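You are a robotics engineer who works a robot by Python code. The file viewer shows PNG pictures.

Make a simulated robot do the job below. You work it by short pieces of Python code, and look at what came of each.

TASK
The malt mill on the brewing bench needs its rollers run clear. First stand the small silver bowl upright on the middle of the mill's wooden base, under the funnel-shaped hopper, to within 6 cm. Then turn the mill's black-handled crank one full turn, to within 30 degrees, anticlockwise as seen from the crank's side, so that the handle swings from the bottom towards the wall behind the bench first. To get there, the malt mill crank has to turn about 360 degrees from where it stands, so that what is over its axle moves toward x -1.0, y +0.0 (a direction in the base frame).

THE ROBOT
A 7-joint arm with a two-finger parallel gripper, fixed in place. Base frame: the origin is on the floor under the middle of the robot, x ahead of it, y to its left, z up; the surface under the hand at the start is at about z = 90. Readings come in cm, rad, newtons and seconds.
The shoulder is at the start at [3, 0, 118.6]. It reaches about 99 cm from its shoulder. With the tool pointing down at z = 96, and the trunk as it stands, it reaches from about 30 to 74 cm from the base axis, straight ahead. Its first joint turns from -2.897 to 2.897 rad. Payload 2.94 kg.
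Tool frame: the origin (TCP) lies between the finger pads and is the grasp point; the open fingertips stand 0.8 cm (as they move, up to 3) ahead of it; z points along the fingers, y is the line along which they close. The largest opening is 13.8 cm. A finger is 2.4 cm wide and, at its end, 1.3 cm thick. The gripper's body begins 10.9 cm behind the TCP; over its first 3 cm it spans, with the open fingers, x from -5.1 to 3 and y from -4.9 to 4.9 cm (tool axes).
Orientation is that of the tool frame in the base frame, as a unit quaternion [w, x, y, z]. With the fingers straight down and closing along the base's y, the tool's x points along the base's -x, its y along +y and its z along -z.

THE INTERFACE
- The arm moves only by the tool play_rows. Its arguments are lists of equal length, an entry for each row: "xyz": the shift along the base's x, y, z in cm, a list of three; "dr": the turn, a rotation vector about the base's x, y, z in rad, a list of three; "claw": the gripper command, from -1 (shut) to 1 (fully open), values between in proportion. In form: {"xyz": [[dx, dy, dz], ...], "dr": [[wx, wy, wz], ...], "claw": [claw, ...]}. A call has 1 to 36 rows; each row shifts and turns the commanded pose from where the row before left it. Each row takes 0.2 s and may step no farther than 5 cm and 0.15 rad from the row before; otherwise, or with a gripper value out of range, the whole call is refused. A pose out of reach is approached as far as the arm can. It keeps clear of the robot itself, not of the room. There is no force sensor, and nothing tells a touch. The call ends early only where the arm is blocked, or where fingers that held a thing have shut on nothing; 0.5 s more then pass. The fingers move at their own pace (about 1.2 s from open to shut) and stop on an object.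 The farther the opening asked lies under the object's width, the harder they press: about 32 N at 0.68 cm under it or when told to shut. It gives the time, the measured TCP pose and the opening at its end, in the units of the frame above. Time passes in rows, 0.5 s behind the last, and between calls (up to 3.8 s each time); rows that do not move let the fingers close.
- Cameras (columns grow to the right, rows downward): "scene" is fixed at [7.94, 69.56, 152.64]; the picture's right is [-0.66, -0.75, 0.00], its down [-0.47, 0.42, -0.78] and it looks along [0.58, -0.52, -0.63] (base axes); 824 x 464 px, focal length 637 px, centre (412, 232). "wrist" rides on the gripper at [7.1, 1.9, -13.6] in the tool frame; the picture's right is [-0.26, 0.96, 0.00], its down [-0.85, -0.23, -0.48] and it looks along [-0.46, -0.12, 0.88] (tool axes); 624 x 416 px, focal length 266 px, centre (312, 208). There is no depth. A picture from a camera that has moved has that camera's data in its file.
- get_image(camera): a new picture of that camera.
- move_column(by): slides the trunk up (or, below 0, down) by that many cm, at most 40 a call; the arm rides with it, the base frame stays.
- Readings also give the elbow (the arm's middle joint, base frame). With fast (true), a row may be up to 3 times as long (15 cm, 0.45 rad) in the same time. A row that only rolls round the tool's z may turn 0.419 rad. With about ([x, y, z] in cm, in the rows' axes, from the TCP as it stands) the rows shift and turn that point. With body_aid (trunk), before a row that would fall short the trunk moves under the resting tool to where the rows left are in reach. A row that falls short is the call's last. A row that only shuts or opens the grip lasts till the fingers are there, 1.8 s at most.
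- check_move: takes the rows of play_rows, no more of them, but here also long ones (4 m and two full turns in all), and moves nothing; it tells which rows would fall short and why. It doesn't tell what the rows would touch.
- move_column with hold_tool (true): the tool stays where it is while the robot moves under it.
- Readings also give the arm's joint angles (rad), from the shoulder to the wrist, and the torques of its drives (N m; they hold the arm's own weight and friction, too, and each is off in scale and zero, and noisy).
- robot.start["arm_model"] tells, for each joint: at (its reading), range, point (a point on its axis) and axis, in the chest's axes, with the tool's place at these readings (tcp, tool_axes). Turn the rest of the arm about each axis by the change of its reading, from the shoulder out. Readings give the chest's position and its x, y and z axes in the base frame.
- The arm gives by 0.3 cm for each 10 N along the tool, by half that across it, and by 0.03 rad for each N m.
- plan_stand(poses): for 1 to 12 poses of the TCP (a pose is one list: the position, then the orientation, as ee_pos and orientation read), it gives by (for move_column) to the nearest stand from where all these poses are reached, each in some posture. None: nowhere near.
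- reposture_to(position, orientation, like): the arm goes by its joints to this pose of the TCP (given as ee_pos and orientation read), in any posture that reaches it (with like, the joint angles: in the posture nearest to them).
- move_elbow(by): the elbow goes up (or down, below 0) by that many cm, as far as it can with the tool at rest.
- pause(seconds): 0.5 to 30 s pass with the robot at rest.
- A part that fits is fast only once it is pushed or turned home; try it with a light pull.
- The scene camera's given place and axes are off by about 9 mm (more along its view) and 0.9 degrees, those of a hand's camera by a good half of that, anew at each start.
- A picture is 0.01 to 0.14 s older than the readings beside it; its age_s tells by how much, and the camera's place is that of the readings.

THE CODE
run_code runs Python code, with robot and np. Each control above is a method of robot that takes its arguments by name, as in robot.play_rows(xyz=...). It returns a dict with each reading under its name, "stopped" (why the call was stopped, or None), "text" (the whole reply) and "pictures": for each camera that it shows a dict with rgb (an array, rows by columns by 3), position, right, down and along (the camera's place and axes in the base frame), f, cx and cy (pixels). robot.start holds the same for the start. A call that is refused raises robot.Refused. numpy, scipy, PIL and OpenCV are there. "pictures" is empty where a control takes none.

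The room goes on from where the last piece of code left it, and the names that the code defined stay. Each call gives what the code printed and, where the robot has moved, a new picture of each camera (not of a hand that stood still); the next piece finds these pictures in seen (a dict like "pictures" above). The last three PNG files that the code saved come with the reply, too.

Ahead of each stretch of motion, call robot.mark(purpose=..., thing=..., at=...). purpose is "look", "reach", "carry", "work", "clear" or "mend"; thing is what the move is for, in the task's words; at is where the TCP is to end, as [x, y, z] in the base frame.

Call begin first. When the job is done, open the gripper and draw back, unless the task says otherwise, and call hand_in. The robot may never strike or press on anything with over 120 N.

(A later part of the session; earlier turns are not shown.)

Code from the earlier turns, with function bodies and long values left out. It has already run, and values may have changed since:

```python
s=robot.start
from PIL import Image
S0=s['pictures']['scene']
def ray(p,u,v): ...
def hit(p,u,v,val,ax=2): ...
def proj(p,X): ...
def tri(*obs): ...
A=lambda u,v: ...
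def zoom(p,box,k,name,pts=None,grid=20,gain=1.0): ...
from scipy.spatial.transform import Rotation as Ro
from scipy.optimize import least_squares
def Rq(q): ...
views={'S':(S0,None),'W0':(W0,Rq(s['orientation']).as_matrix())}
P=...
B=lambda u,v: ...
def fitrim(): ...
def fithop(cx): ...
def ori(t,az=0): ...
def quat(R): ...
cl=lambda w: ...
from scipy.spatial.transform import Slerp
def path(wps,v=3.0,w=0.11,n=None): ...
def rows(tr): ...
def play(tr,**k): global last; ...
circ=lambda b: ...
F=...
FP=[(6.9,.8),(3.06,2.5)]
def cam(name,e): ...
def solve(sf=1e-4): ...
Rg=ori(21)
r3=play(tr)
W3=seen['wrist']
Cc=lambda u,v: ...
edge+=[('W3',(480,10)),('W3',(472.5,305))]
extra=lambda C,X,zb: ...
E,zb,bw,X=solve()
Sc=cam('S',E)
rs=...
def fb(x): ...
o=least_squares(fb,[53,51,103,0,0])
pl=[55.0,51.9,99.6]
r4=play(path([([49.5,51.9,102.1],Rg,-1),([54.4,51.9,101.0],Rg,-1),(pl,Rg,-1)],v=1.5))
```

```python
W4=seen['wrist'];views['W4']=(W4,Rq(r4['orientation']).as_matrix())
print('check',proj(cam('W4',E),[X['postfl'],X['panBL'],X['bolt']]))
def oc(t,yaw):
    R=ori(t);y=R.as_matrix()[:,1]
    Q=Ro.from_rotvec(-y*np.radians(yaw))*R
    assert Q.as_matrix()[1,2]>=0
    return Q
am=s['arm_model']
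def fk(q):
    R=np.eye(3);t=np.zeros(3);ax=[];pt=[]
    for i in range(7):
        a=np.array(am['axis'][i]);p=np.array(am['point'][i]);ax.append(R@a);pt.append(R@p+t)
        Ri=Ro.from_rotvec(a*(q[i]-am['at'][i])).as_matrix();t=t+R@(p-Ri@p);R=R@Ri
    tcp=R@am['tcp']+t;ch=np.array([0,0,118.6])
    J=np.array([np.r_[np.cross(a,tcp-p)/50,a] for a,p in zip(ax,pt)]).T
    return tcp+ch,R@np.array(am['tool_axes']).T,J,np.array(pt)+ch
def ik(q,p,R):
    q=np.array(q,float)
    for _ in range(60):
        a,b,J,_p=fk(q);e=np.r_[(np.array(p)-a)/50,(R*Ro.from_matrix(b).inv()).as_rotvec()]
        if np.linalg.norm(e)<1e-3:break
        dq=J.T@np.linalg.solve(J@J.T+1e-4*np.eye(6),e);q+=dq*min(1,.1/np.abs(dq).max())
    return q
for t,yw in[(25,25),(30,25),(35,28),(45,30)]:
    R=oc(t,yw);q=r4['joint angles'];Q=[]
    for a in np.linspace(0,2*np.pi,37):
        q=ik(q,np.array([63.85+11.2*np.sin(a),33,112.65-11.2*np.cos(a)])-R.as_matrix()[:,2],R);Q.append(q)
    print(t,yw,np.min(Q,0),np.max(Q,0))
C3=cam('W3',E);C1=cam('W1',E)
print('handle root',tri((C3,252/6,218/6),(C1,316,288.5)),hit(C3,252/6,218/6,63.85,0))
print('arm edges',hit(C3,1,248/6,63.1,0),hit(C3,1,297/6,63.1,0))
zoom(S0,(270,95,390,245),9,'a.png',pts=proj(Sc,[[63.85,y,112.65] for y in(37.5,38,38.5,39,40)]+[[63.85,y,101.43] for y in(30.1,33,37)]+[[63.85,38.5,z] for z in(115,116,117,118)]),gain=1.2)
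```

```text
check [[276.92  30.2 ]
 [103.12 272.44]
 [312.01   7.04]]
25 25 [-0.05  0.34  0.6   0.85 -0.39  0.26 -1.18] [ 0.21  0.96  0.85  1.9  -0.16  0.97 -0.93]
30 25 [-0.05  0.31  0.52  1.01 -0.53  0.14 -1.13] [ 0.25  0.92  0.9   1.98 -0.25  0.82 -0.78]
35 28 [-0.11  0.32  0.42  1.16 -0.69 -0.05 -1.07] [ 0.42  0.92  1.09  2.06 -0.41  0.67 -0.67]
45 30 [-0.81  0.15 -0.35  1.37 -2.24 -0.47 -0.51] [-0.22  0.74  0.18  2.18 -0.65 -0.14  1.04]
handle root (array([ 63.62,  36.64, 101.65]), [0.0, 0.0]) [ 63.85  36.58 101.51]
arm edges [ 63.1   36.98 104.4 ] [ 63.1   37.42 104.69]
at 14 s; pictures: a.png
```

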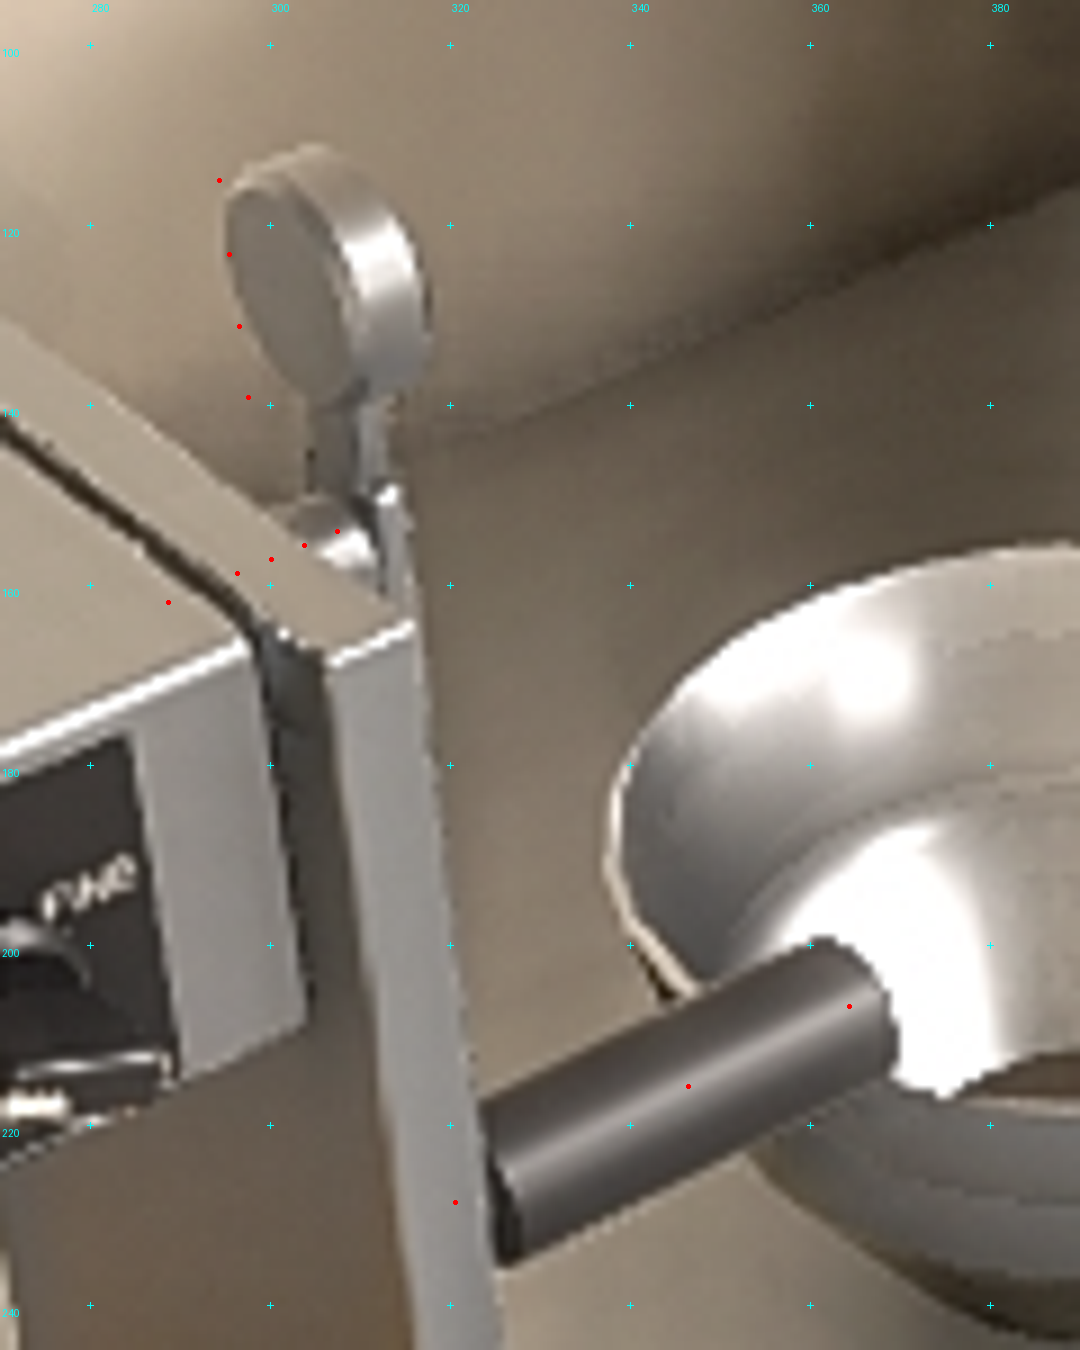

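```python
Rc=oc(28,25);zc=Rc.as_matrix()[:,2]
H=np.array([63.8,32.8,101.45]);gp=H-zc;pre=gp-10*zc
robot.mark(purpose='clear',thing='small silver bowl',at=[53.0,51.9,104.5])
r5=play([(pl,Rg,cl(3.5)),(pl,Rg,cl(3.5))]+path([([53.0,51.9,104.5],Rg,cl(3.5))],v=2.5))
W5=robot.get_image('wrist')['pictures']['wrist'];Image.fromarray(W5['rgb']).save('a.png')
if not r5['stopped'] and r5['grip_width']>3:
    mid=lambda f:Slerp([0,1],Ro.concatenate([Rg,Rc]))(f)
    robot.mark(purpose='reach',thing='black handle of the malt mill crank',at=gp.tolist())
    r6=play(path([([49.5,48.5,107.5],mid(.1),cl(4)),([48.5,40,110],mid(.4),cl(5)),([52,31,111.5],mid(.8),cl(6.5)),(pre,Rc,cl(7))],v=3))
```

```text
t: 15.9
ee_pos: [53.05, 51.9, 104.63]
orientation: [0.128, -0.695, 0.696, -0.129]
grip_width: 3.51
joint angles: [-0.82, 0.955, 0.204, 0.918, -0.517, 1.1, -0.452]
joint torques: [0.15, -25.34, -0.07, -9.48, -0.66, -0.28, 0.08]
elbow: [23.86, 23.65, 136.68]
joints allow a turn about the tool's z of: [3.84, -2.618]
trunk travel left (down, up): [-40.6, 4.7]
chest position: [0.06, -0.07, 118.63]
chest axes: [[1.0, 0.0, 0.0], [0.0, 1.0, 0.0], [0.0, 0.0, 1.0]]
err [0.05 0.   0.13] [-0.06  0.06 -0.09] None
Traceback (most recent call last):
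  File "code16", line 5, in <module>
    W5=robot.get_image('wrist')['pictures']['wrist'];Image.fromarray(W5['rgb']).save('a.png')
       ~~~~~~~~~~~~~~~^^^^^^^^^
TypeError: Robot.__getattr__.<locals>.call() takes 0 positional arguments but 1 was given
at 16 s; pictures: scene, wrist
```

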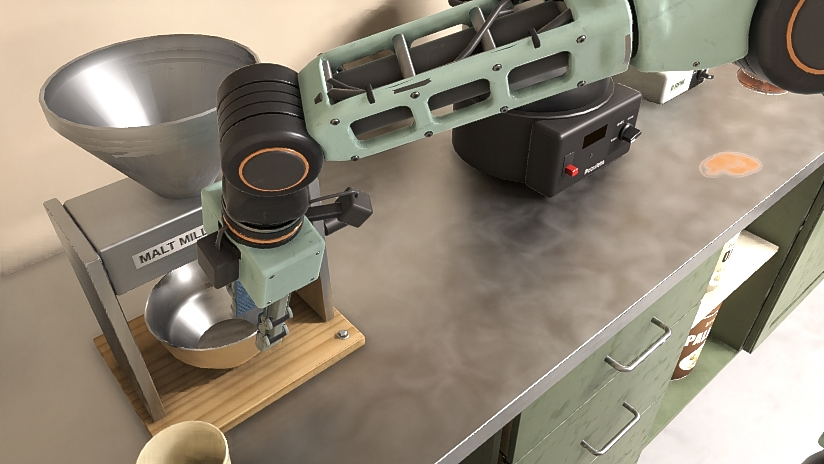

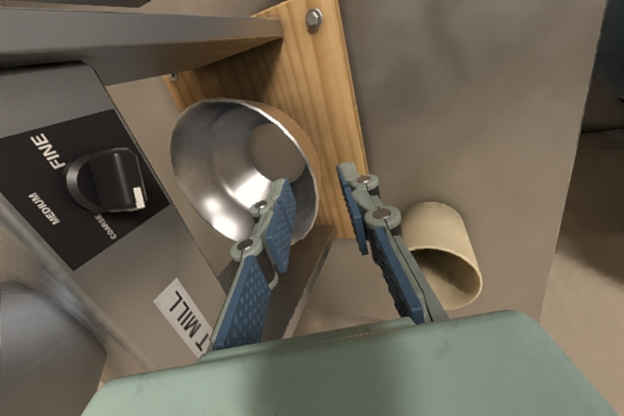

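```python
W5=seen['wrist'];S5=seen['scene'];views['W5']=(W5,Rq(r5['orientation']).as_matrix())
mid=lambda f:Slerp([0,1],Ro.concatenate([Rg,Rc]))(f)
robot.mark(purpose='reach',thing='black handle of the malt mill crank',at=gp.tolist())
r6=play(path([([49.0,48.5,107],mid(.1),cl(4)),([48.0,40,109.5],mid(.4),cl(5)),([51.5,31,111],mid(.8),cl(6.5)),(pre,Rc,cl(7))],v=3))
```

```text
t: 19.0
ee_pos: [59.26, 27.97, 110.44]
orientation: [-0.316, 0.707, -0.633, 0.019]
grip_width: 6.95
joint angles: [0.131, 0.478, 0.62, 1.799, -0.052, 0.344, -1.286]
joint torques: [0.36, -16.32, 2.56, -9.16, 0.05, -0.83, 0.0]
elbow: [22.09, -0.58, 149.3]
joints allow a turn about the tool's z of: [5.236, -2.618]
trunk travel left (down, up): [-40.6, 4.7]
chest position: [0.04, -0.07, 118.63]
chest axes: [[1.0, 0.0, 0.0002], [0.0, 1.0, 0.0], [-0.0002, 0.0, 1.0]]
err [ 0.14 -0.18  0.19] [-0.   -0.07 -0.02] None
at 19 s; pictures: scene, wrist
```

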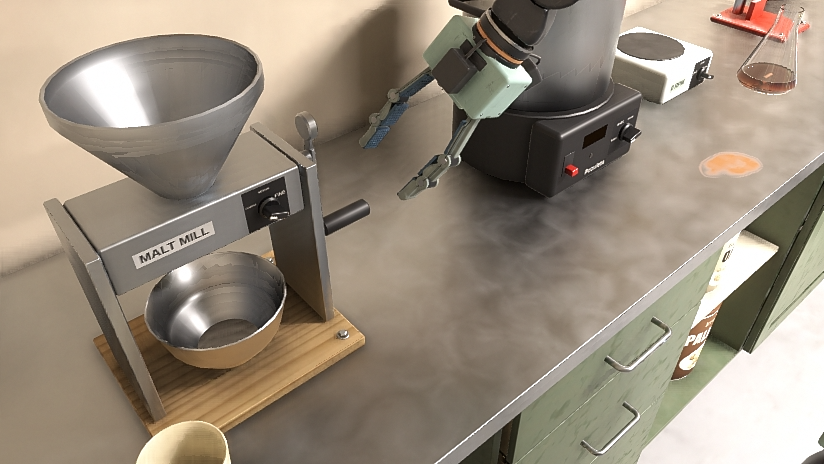

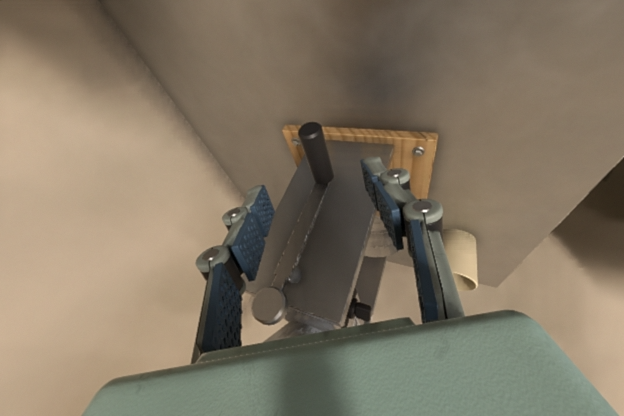

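```python
W6=seen['wrist'];S6=seen['scene'];views['W6']=(W6,Rq(r6['orientation']).as_matrix())
C6=cam('W6',E)
pts=proj(C6,[[63.85,y,112.65] for y in(37,38,39,40)]+[[63.82,y,101.45] for y in(30.1,36.6)]+[X[n] for n in('bolt','postfr','FRt','FRb','BR')])
zoom(W6,(235,235,355,345),12,'a.png',pts=pts,gain=1.8,grid=10)
zoom(W6,(270,110,450,220),9,'b.png',pts=pts,gain=1.7,grid=10)
zoom(S6,(280,95,450,245),9,'c.png',gain=1.3,grid=10)
```

```text
at 19 s; pictures: a.png, b.png, c.png
```

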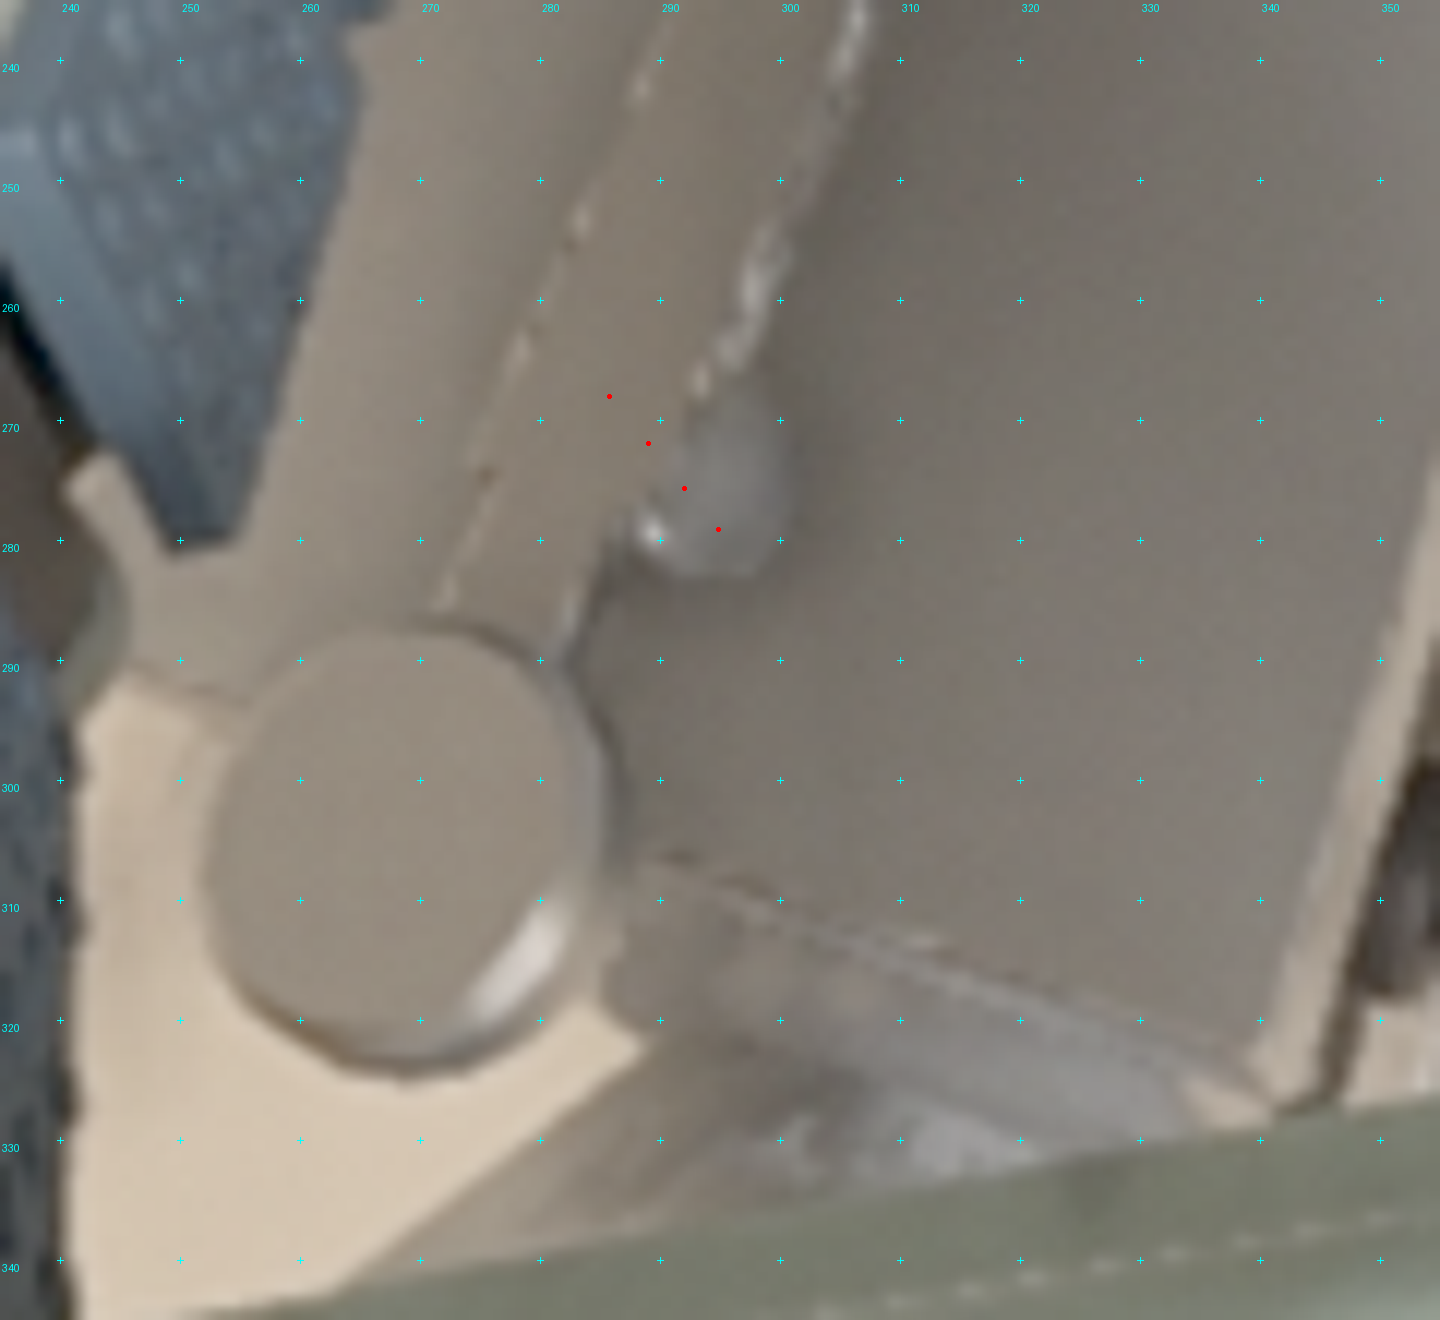

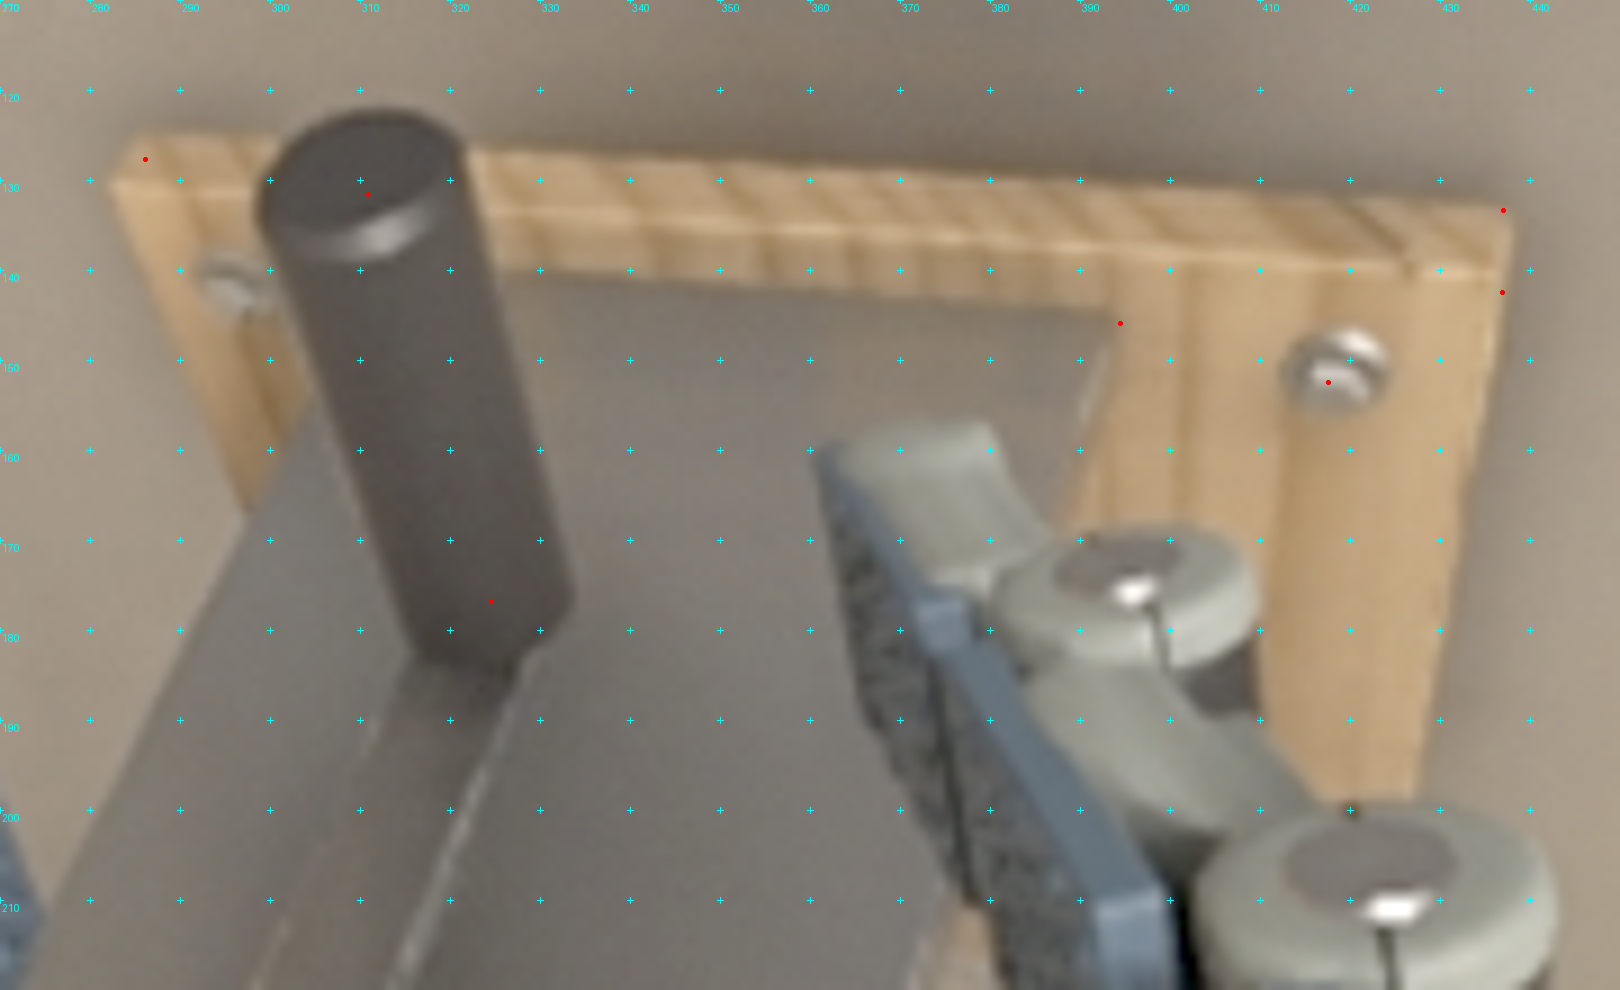

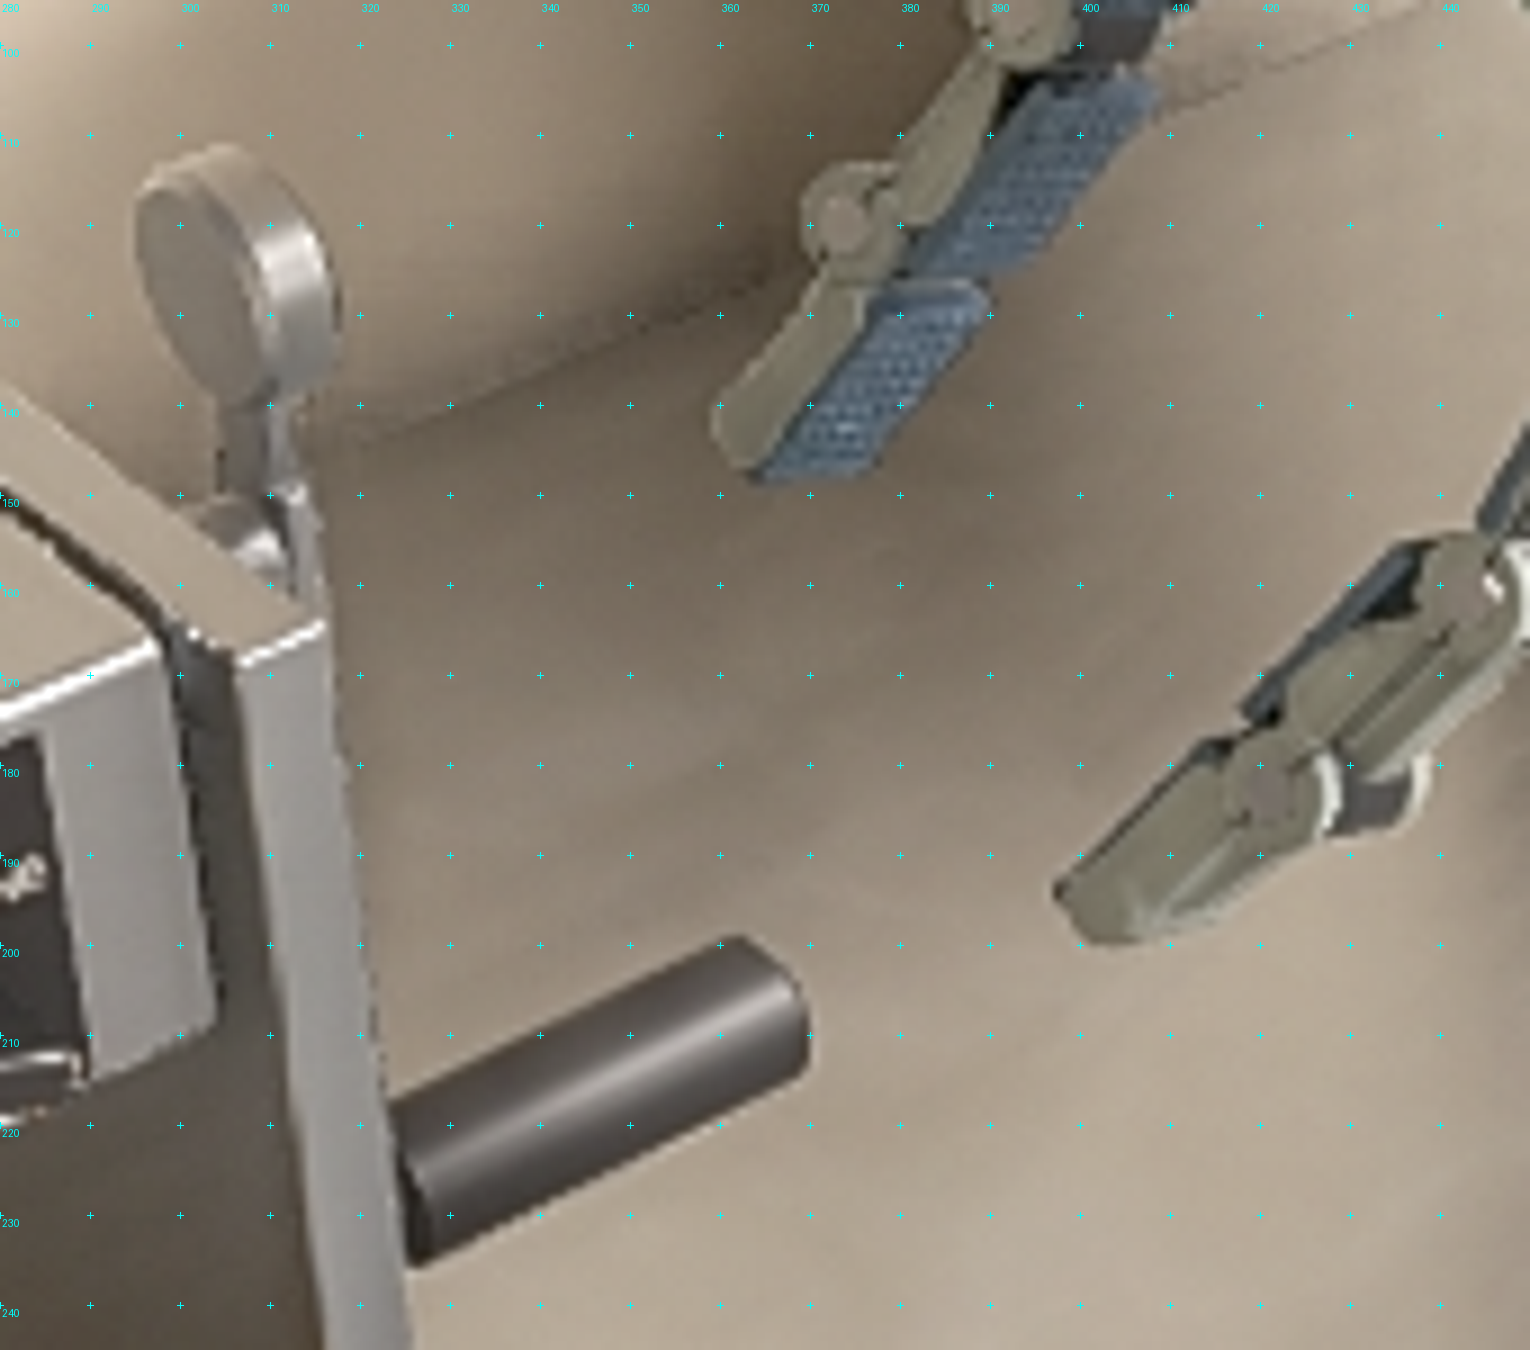

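```python
D=lambda u,v:(270+u/9,110+v/9);G=lambda u,v:(235+u/12,235+v/12);K=lambda u,v:(280+u/9,95+v/9)
T6=(np.array(r6['ee_pos']),Rq(r6['orientation']).as_matrix())
P['hend']['W6']=D(362,180);P['hend']['S']=K(767,1005)
P['bolt']['W6']=D(1337,373);P['postfr']['W6']=D(1118,308);P['FRt']['W6']=D(1508,274);P['FRb']['W6']=D(1512,208);P['BR']['W6']=D(138,133)
P['ptop']={'S':K(328,622),'W6':G(1255,1065)}
FP.append((3.5,2.3))
F+=[('S',T6,2,-1,-1,K(750,484)),('S',T6,2,1,-1,K(870,473)),('W6',T6,2,1,1,D(810,450))]
E,zb,bw,X=solve();Sc=cam('S',E);C6=cam('W6',E)
for n in('hend','postfr','postfl','postbl','ptop','FRt','FRb','BR','labTR','labBR','panBL','houBL'):print(n,X[n])
hr=tri((cam('W3',E),252/6,218/6),(cam('W1',E),316,288.5),(C6,*D(492,612)));print('root',hr)
sh=[G(770,400),G(790,450),G(793,500),G(778,550),G(745,574),G(700,578),G(660,565),G(635,535)]
q=np.array([hit(C6,*uv,X['postfr'][1],1) for uv in sh]);print(q)
def fs(x):
    r=list(np.hypot(q[:,0]-x[0],q[:,2]-x[1])-x[2])
    for uv in[K(195,510),K(232,493)]:
        o,d=ray(Sc,*uv);n=np.cross(d,[0,1,0]);n/=np.linalg.norm(n);r.append(abs((np.array([x[0],0,x[1]])-o)@n)-x[2])
    return r
o=least_squares(fs,[63.8,112.3,.8]);print('axle',o.x,o.fun)
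print('weight',hit(C6,*G(392,842),36.7,1),hit(Sc,*K(200,295),37.7,1))
print('post top far',hit(C6,*G(125,668),X['postfr'][1],1))
rb=[(144.5,316),(152,287),(175,267),(205,255),(240,251),(270,261),(286,288),(280,313),(255,336),(220,347.5),(185,349),(158,338)]
o=least_squares(lambda x:[np.linalg.norm(hit(Sc,*uv,x[2])[:2]-x[:2])-bw[3] for uv in rb],[63,52,100]);print('bowl',o.x,o.fun)
```

```text
bolt W1 [ 1.6  -0.35]
BR W0 [-1.31 -0.77]
BR W6 [0.19 1.15]
cost 24.133180583631574 S [-0.04 -0.3   1.72] [0.65 0.31 1.02] W [-0.34  0.02 -1.89] [-0.06 -0.48 -0.08] f% [0. 0.] [90.31 35.18 96.23  1.17 68.74 21.7  98.24  7.93  7.02  0.67  3.09  2.58
  3.48  2.62]
{'hend': array([ 63.89,  30.08, 101.24]), 'postfr': array([58.08, 40.03, 91.82])}
hend [ 63.89  30.08 101.24]
postfr [58.08 40.03 91.82]
postfl [58.25 41.31 91.72]
postbl [69.83 41.33 91.72]
ptop [ 58.11  39.98 115.09]
FRt [53.06 39.   91.7 ]
FRb [53.15 38.99 90.33]
BR [75.   39.23 90.39]
labTR [ 58.93  51.87 113.18]
labBR [ 58.88  51.87 111.59]
panBL [ 58.96  48.41 109.68]
houBL [ 59.36  62.16 109.34]
root (array([ 63.76,  36.69, 101.41]), [0.07, 0.02, 0.08])
[[ 63.93  40.03 111.27]
 [ 63.57  40.03 111.64]
 [ 63.37  40.03 112.05]
 [ 63.32  40.03 112.5 ]
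 [ 63.52  40.03 112.78]
 [ 63.9   40.03 112.93]
 [ 64.29  40.03 112.92]
 [ 64.62  40.03 112.75]]
axle [ 64.06 112.14   0.78] [ 0.1  -0.08 -0.08  0.04  0.06  0.03  0.04  0.05 -0.08 -0.07]
weight [ 63.91  36.7  116.17] [ 64.13  37.7  115.85]
post top far [ 68.68  40.03 115.2 ]
bowl [62.97 52.17 99.86] [-0.03  0.15  0.06 -0.1   0.02 -0.07 -0.11  0.14  0.17 -0.11 -0.07 -0.08]
at 19 s; pictures: none, as the robot has not moved
```

```python
H=np.array([63.87,32.9,101.3]);AX=np.array([63.97,32.9,112.25]);gp=H-1.1*zc
def cp(deg): return AX+Ro.from_rotvec([0,-np.radians(deg),0]).apply(H-AX)-1.1*zc
print(cp(90),cp(180),cp(270))
ck=robot.check_move(**rows([(gp,Rc,0)]+[(cp(a),Rc,0) for a in range(15,361,15)]))['text'];print(ck)
if 'every row' in ck:
    robot.mark(purpose='reach',thing='black handle of the malt mill crank',at=gp.tolist())
    r7=play(path([(gp,Rc,cl(5))],v=2.0)+[(gp,Rc,-1.0)])
```

```text
[ 74.45  32.44 113.03] [ 63.6   32.44 124.08] [ 52.55  32.44 113.23]
every row is in reach
t: 21.6
ee_pos: [63.46, 32.41, 102.17]
orientation: [-0.317, 0.707, -0.632, 0.016]
grip_width: 2.38
joint angles: [-0.068, 0.716, 0.468, 1.644, -0.141, 0.243, -1.216]
joint torques: [0.02, -20.8, 2.38, -8.45, 0.02, -0.96, 0.06]
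elbow: [28.65, 3.27, 143.77]
joints allow a turn about the tool's z of: [5.236, -2.618]
trunk travel left (down, up): [-40.6, 4.7]
chest position: [0.06, -0.07, 118.63]
chest axes: [[1.0, 0.0, 0.0], [0.0, 1.0, 0.0], [0.0, 0.0, 1.0]]
err [ 0.06 -0.03 -0.01] [0.3  0.07 0.17] None
at 22 s; pictures: scene, wrist
```

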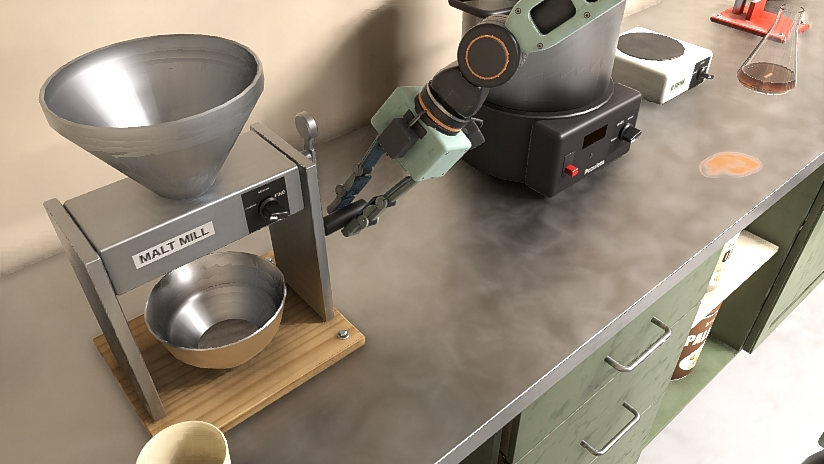

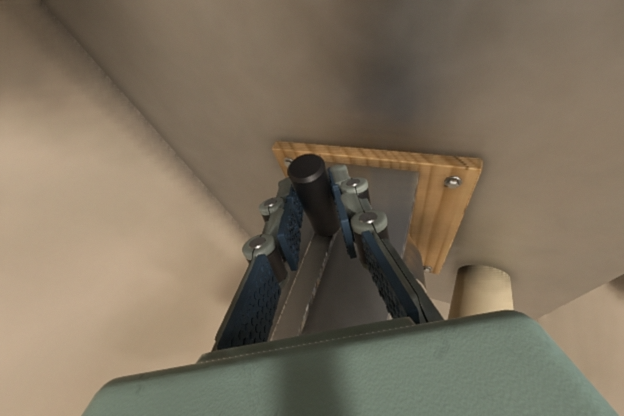

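```python
W7=seen['wrist'];S7=seen['scene'];views['W7']=(W7,Rq(r7['orientation']).as_matrix())
zoom(W7,(235,135,405,285),8,'a.png',gain=1.8,grid=10,pts=proj(cam('W7',E),[X['hend'],H,hr[0]]))
zoom(S7,(310,150,420,250),10,'b.png',gain=1.5,grid=10)
```

```text
at 22 s; pictures: a.png, b.png
```

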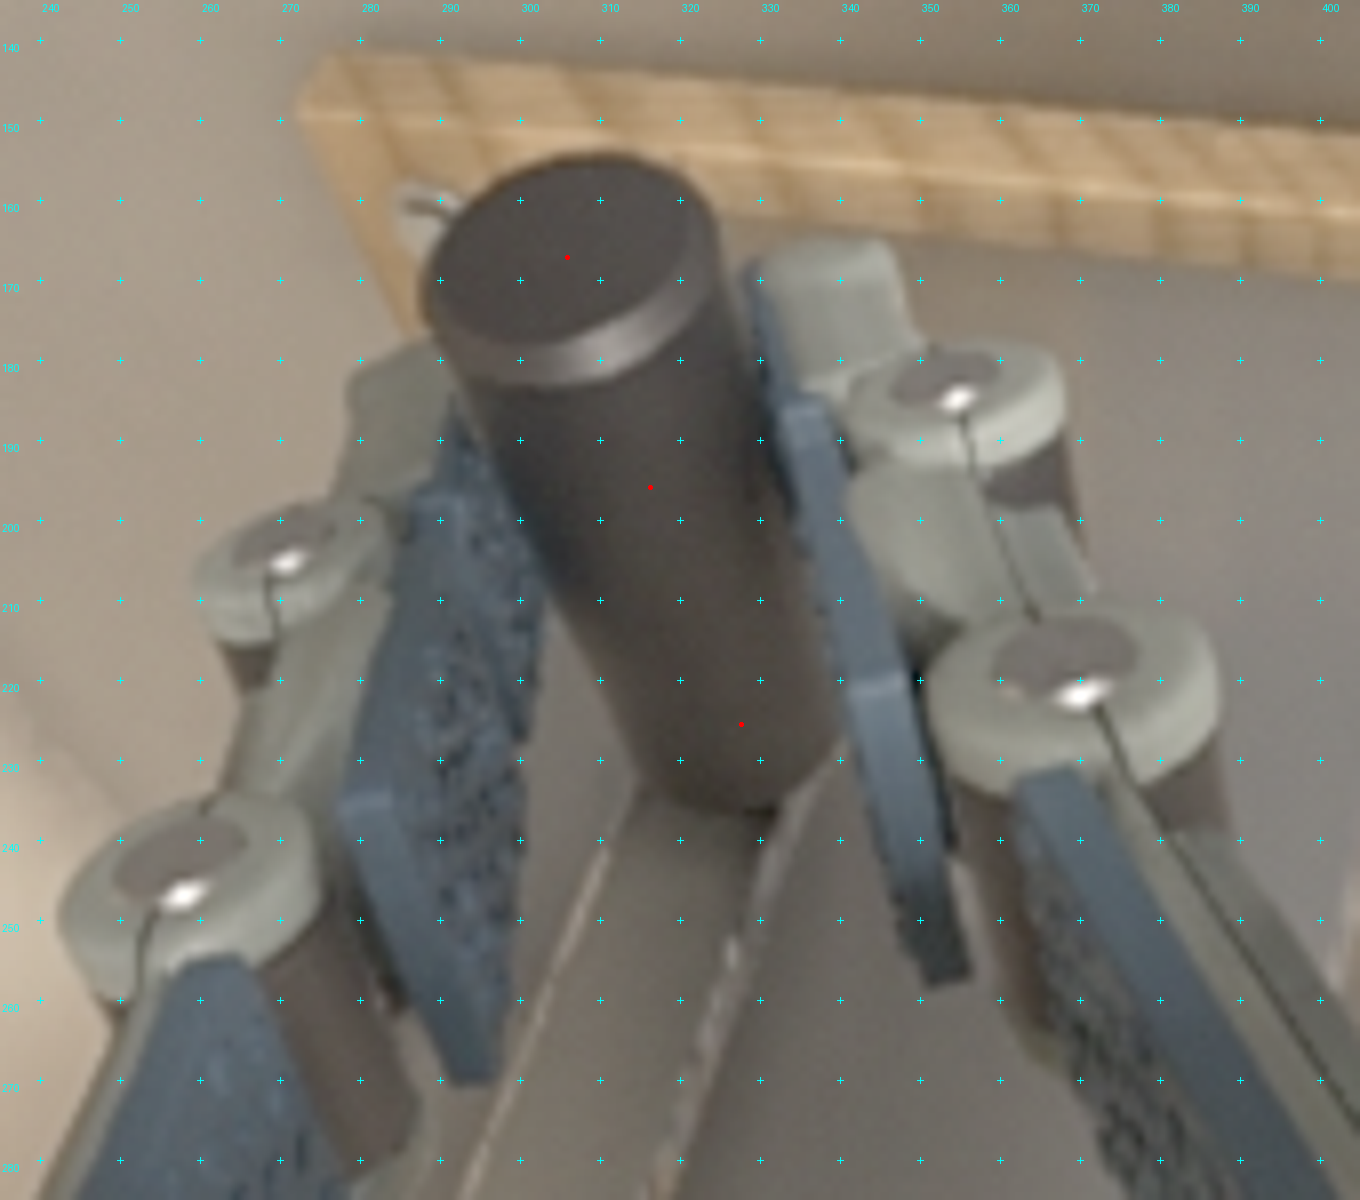

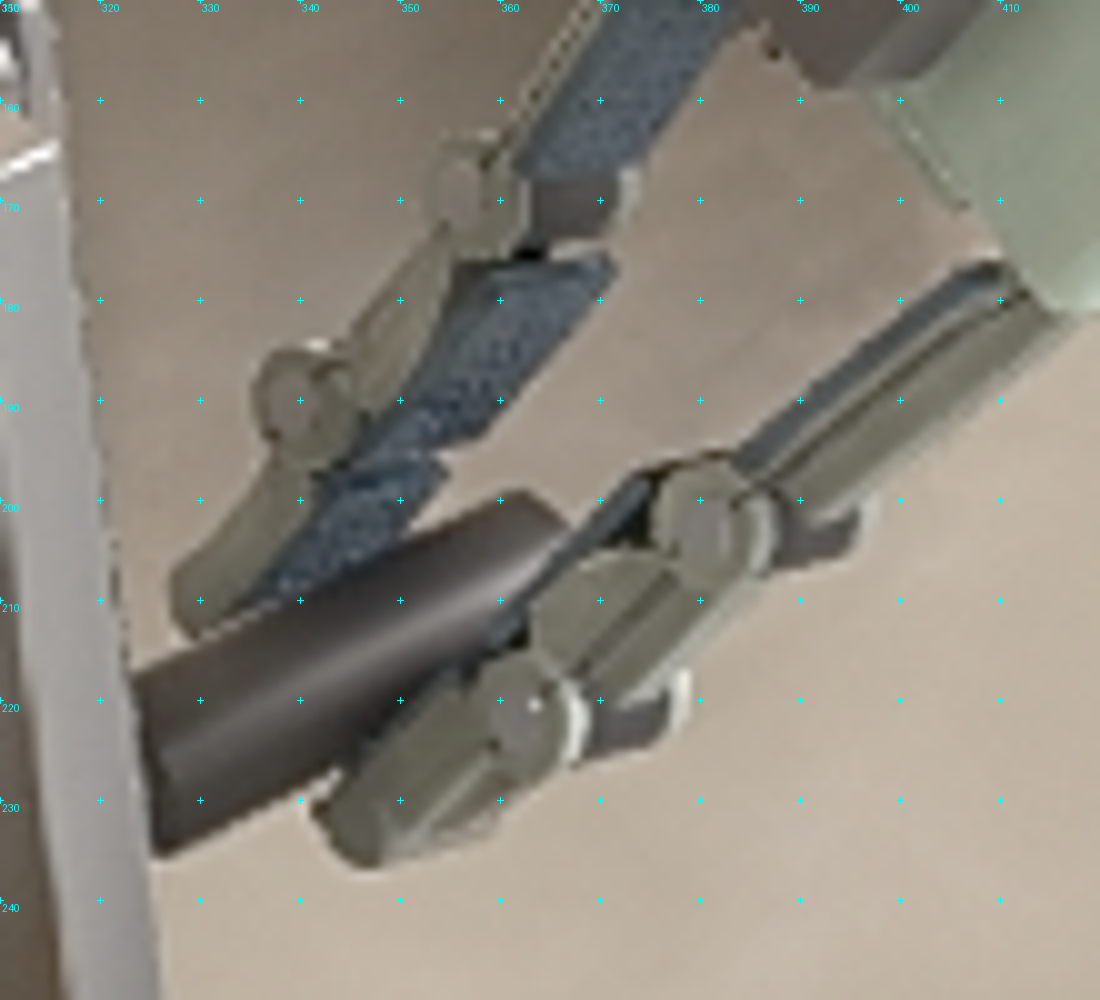

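```python
def arc(a,b,step=8):
    n=int(np.ceil((b-a)/step))+2
    wt=np.minimum(1,np.minimum(np.arange(1,n+1),np.arange(n,0,-1))/3.)
    return [(cp(t),Rc,-1.0) for t in a+np.cumsum(wt)/wt.sum()*(b-a)]
robot.mark(purpose='work',thing='malt mill crank',at=cp(360).tolist())
r8=play(arc(0,95))
```

```text
t: 24.8
ee_pos: [74.38, 32.25, 114.0]
orientation: [-0.315, 0.707, -0.632, 0.018]
grip_width: 2.38
joint angles: [-0.117, 0.855, 0.459, 0.993, -0.103, 0.752, -1.306]
joint torques: [0.82, -27.4, 2.68, -13.05, 0.28, -1.94, 0.08]
elbow: [31.78, 4.69, 140.01]
joints allow a turn about the tool's z of: [4.712, -1.92]
trunk travel left (down, up): [-40.6, 4.7]
chest position: [0.05, -0.06, 118.62]
chest axes: [[1.0, 0.0, 0.0001], [0.0, 1.0, -0.0001], [-0.0001, 0.0001, 1.0]]
err [-0.04 -0.19  0.02] [-0.01  0.05  0.09] None
at 25 s; pictures: scene, wrist
```

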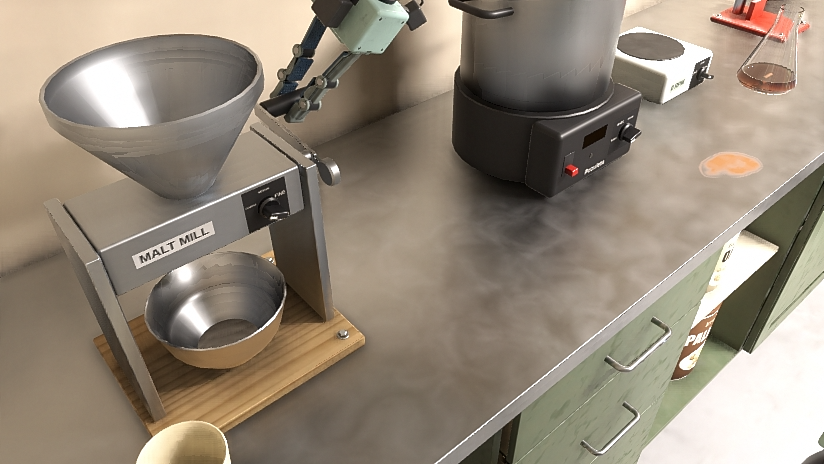

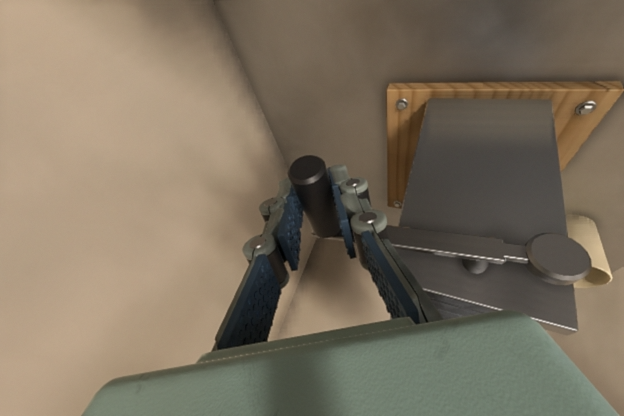

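```python
robot.mark(purpose='work',thing='malt mill crank',at=cp(360).tolist())
tr=arc(95,360);print(len(tr))
r9=play(tr)
```

```text
36
t: 32.3
ee_pos: [62.82, 32.29, 100.93]
orientation: [-0.308, 0.709, -0.634, 0.015]
grip_width: 2.27
joint angles: [-0.093, 0.716, 0.436, 1.656, -0.108, 0.237, -1.239]
joint torques: [0.78, -32.25, 5.18, -18.34, 0.2, -4.17, 0.06]
elbow: [28.76, 3.56, 143.86]
joints allow a turn about the tool's z of: [5.236, -2.618]
trunk travel left (down, up): [-40.6, 4.7]
chest position: [0.1, 0.11, 118.62]
chest axes: [[1.0, 0.0, -0.0015], [0.0, 1.0, -0.0009], [0.0015, 0.0009, 1.0]]
err [-0.58 -0.15 -1.25] [-0.43  0.88  0.17] None
at 32 s; pictures: scene, wrist
```

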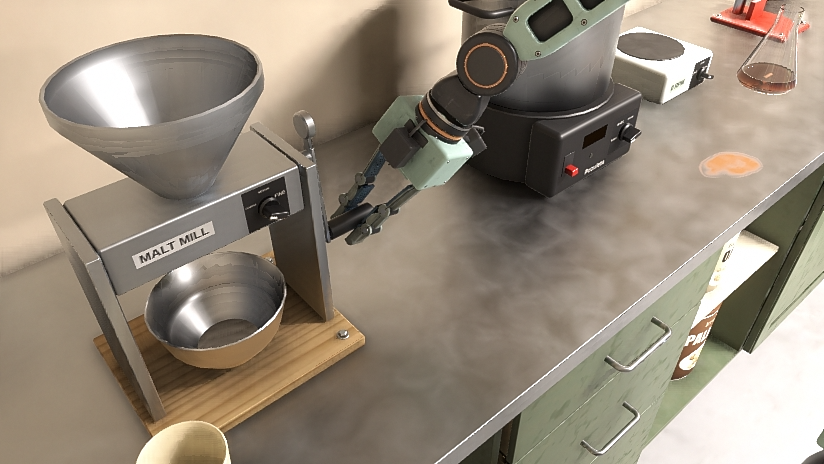

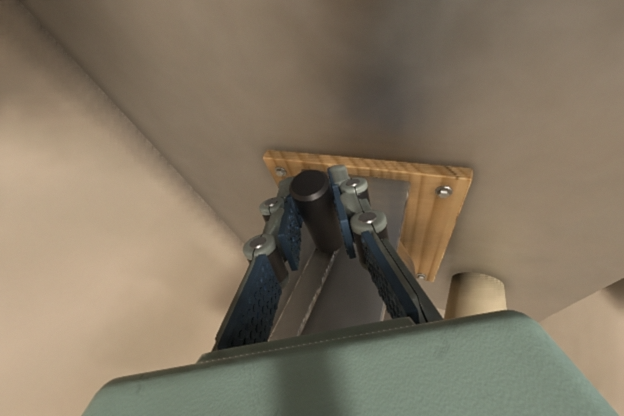

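```python
end=gp-15*zc+np.array([-3,0,0])
robot.mark(purpose='clear',thing='malt mill crank',at=end.tolist())
r10=play([(gp,Rc,cl(6)),(gp,Rc,cl(6))]+path([(gp-7*zc,Rc,cl(9)),(end,Rc,1.0)],v=2.5))
```

```text
t: 35.4
ee_pos: [54.06, 26.04, 114.29]
orientation: [-0.313, 0.707, -0.634, 0.023]
grip_width: 13.81
joint angles: [0.3, 0.29, 0.763, 1.95, 0.086, 0.382, -1.368]
joint torques: [0.51, -12.58, 1.79, -9.67, 0.13, -0.77, 0.01]
elbow: [15.8, -1.55, 152.44]
joints allow a turn about the tool's z of: [4.887, -2.618]
trunk travel left (down, up): [-40.6, 4.7]
chest position: [0.04, -0.07, 118.66]
chest axes: [[1.0, 0.0, -0.0001], [0.0, 1.0, 0.0001], [0.0001, -0.0001, 1.0]]
err [ 0.04 -0.06  0.11] [-0.53 -0.14 -0.25] None
at 35 s; pictures: scene, wrist
```

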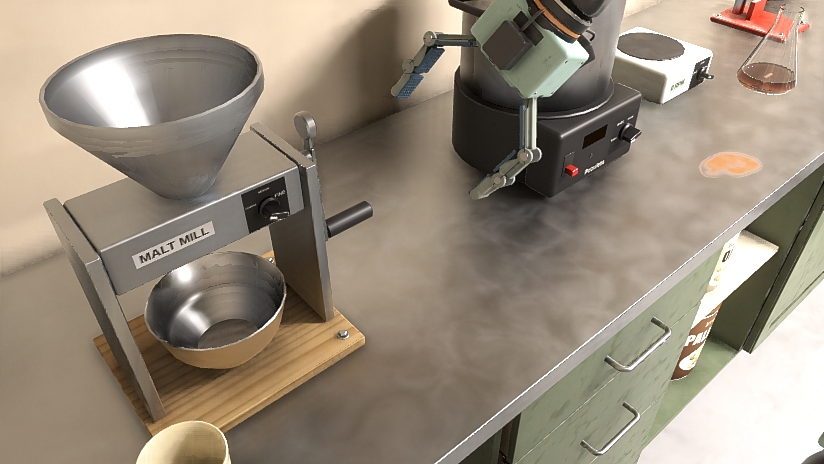

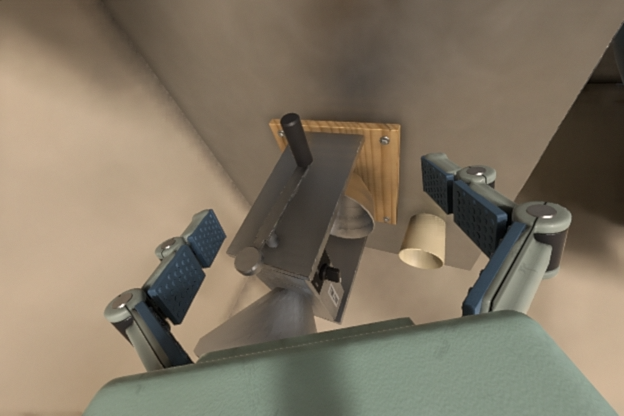

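```python
Sf=seen['scene'];Wf=seen['wrist'];views['Wf']=(Wf,Rq(r10['orientation']).as_matrix())
h=hit(cam('Wf',E),289.5,120,X['hend'][1],1)
ang=lambda p:np.degrees(np.arctan2(p[0]-AX[0],AX[2]-p[2]))
print(h,'turn',360+ang(h)-ang(X['hend']))
d=np.abs(Sf['rgb'].astype(int)-S0['rgb']).max(2)
Image.fromarray(np.clip(d*3,0,255).astype(np.uint8)).resize((1648,928)).save('a.png')
```

```text
[ 63.31  30.08 101.22] turn 357.00614993445487
at 35 s; pictures: a.png
```

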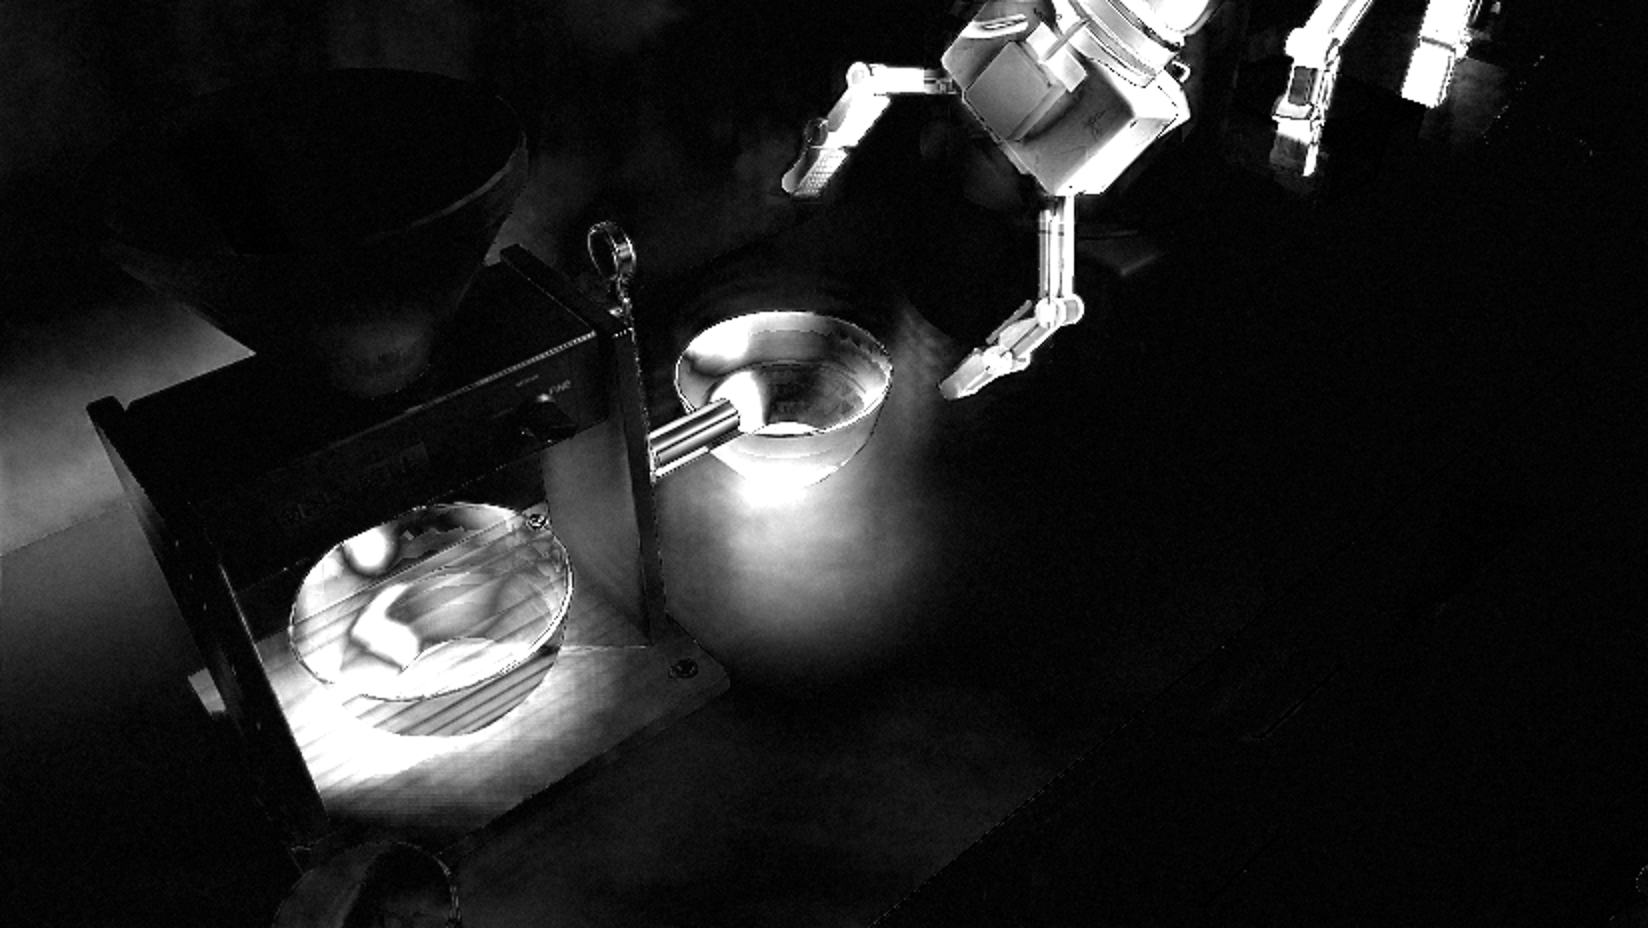

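Request:
hand_in()

```text
Handed in.
```

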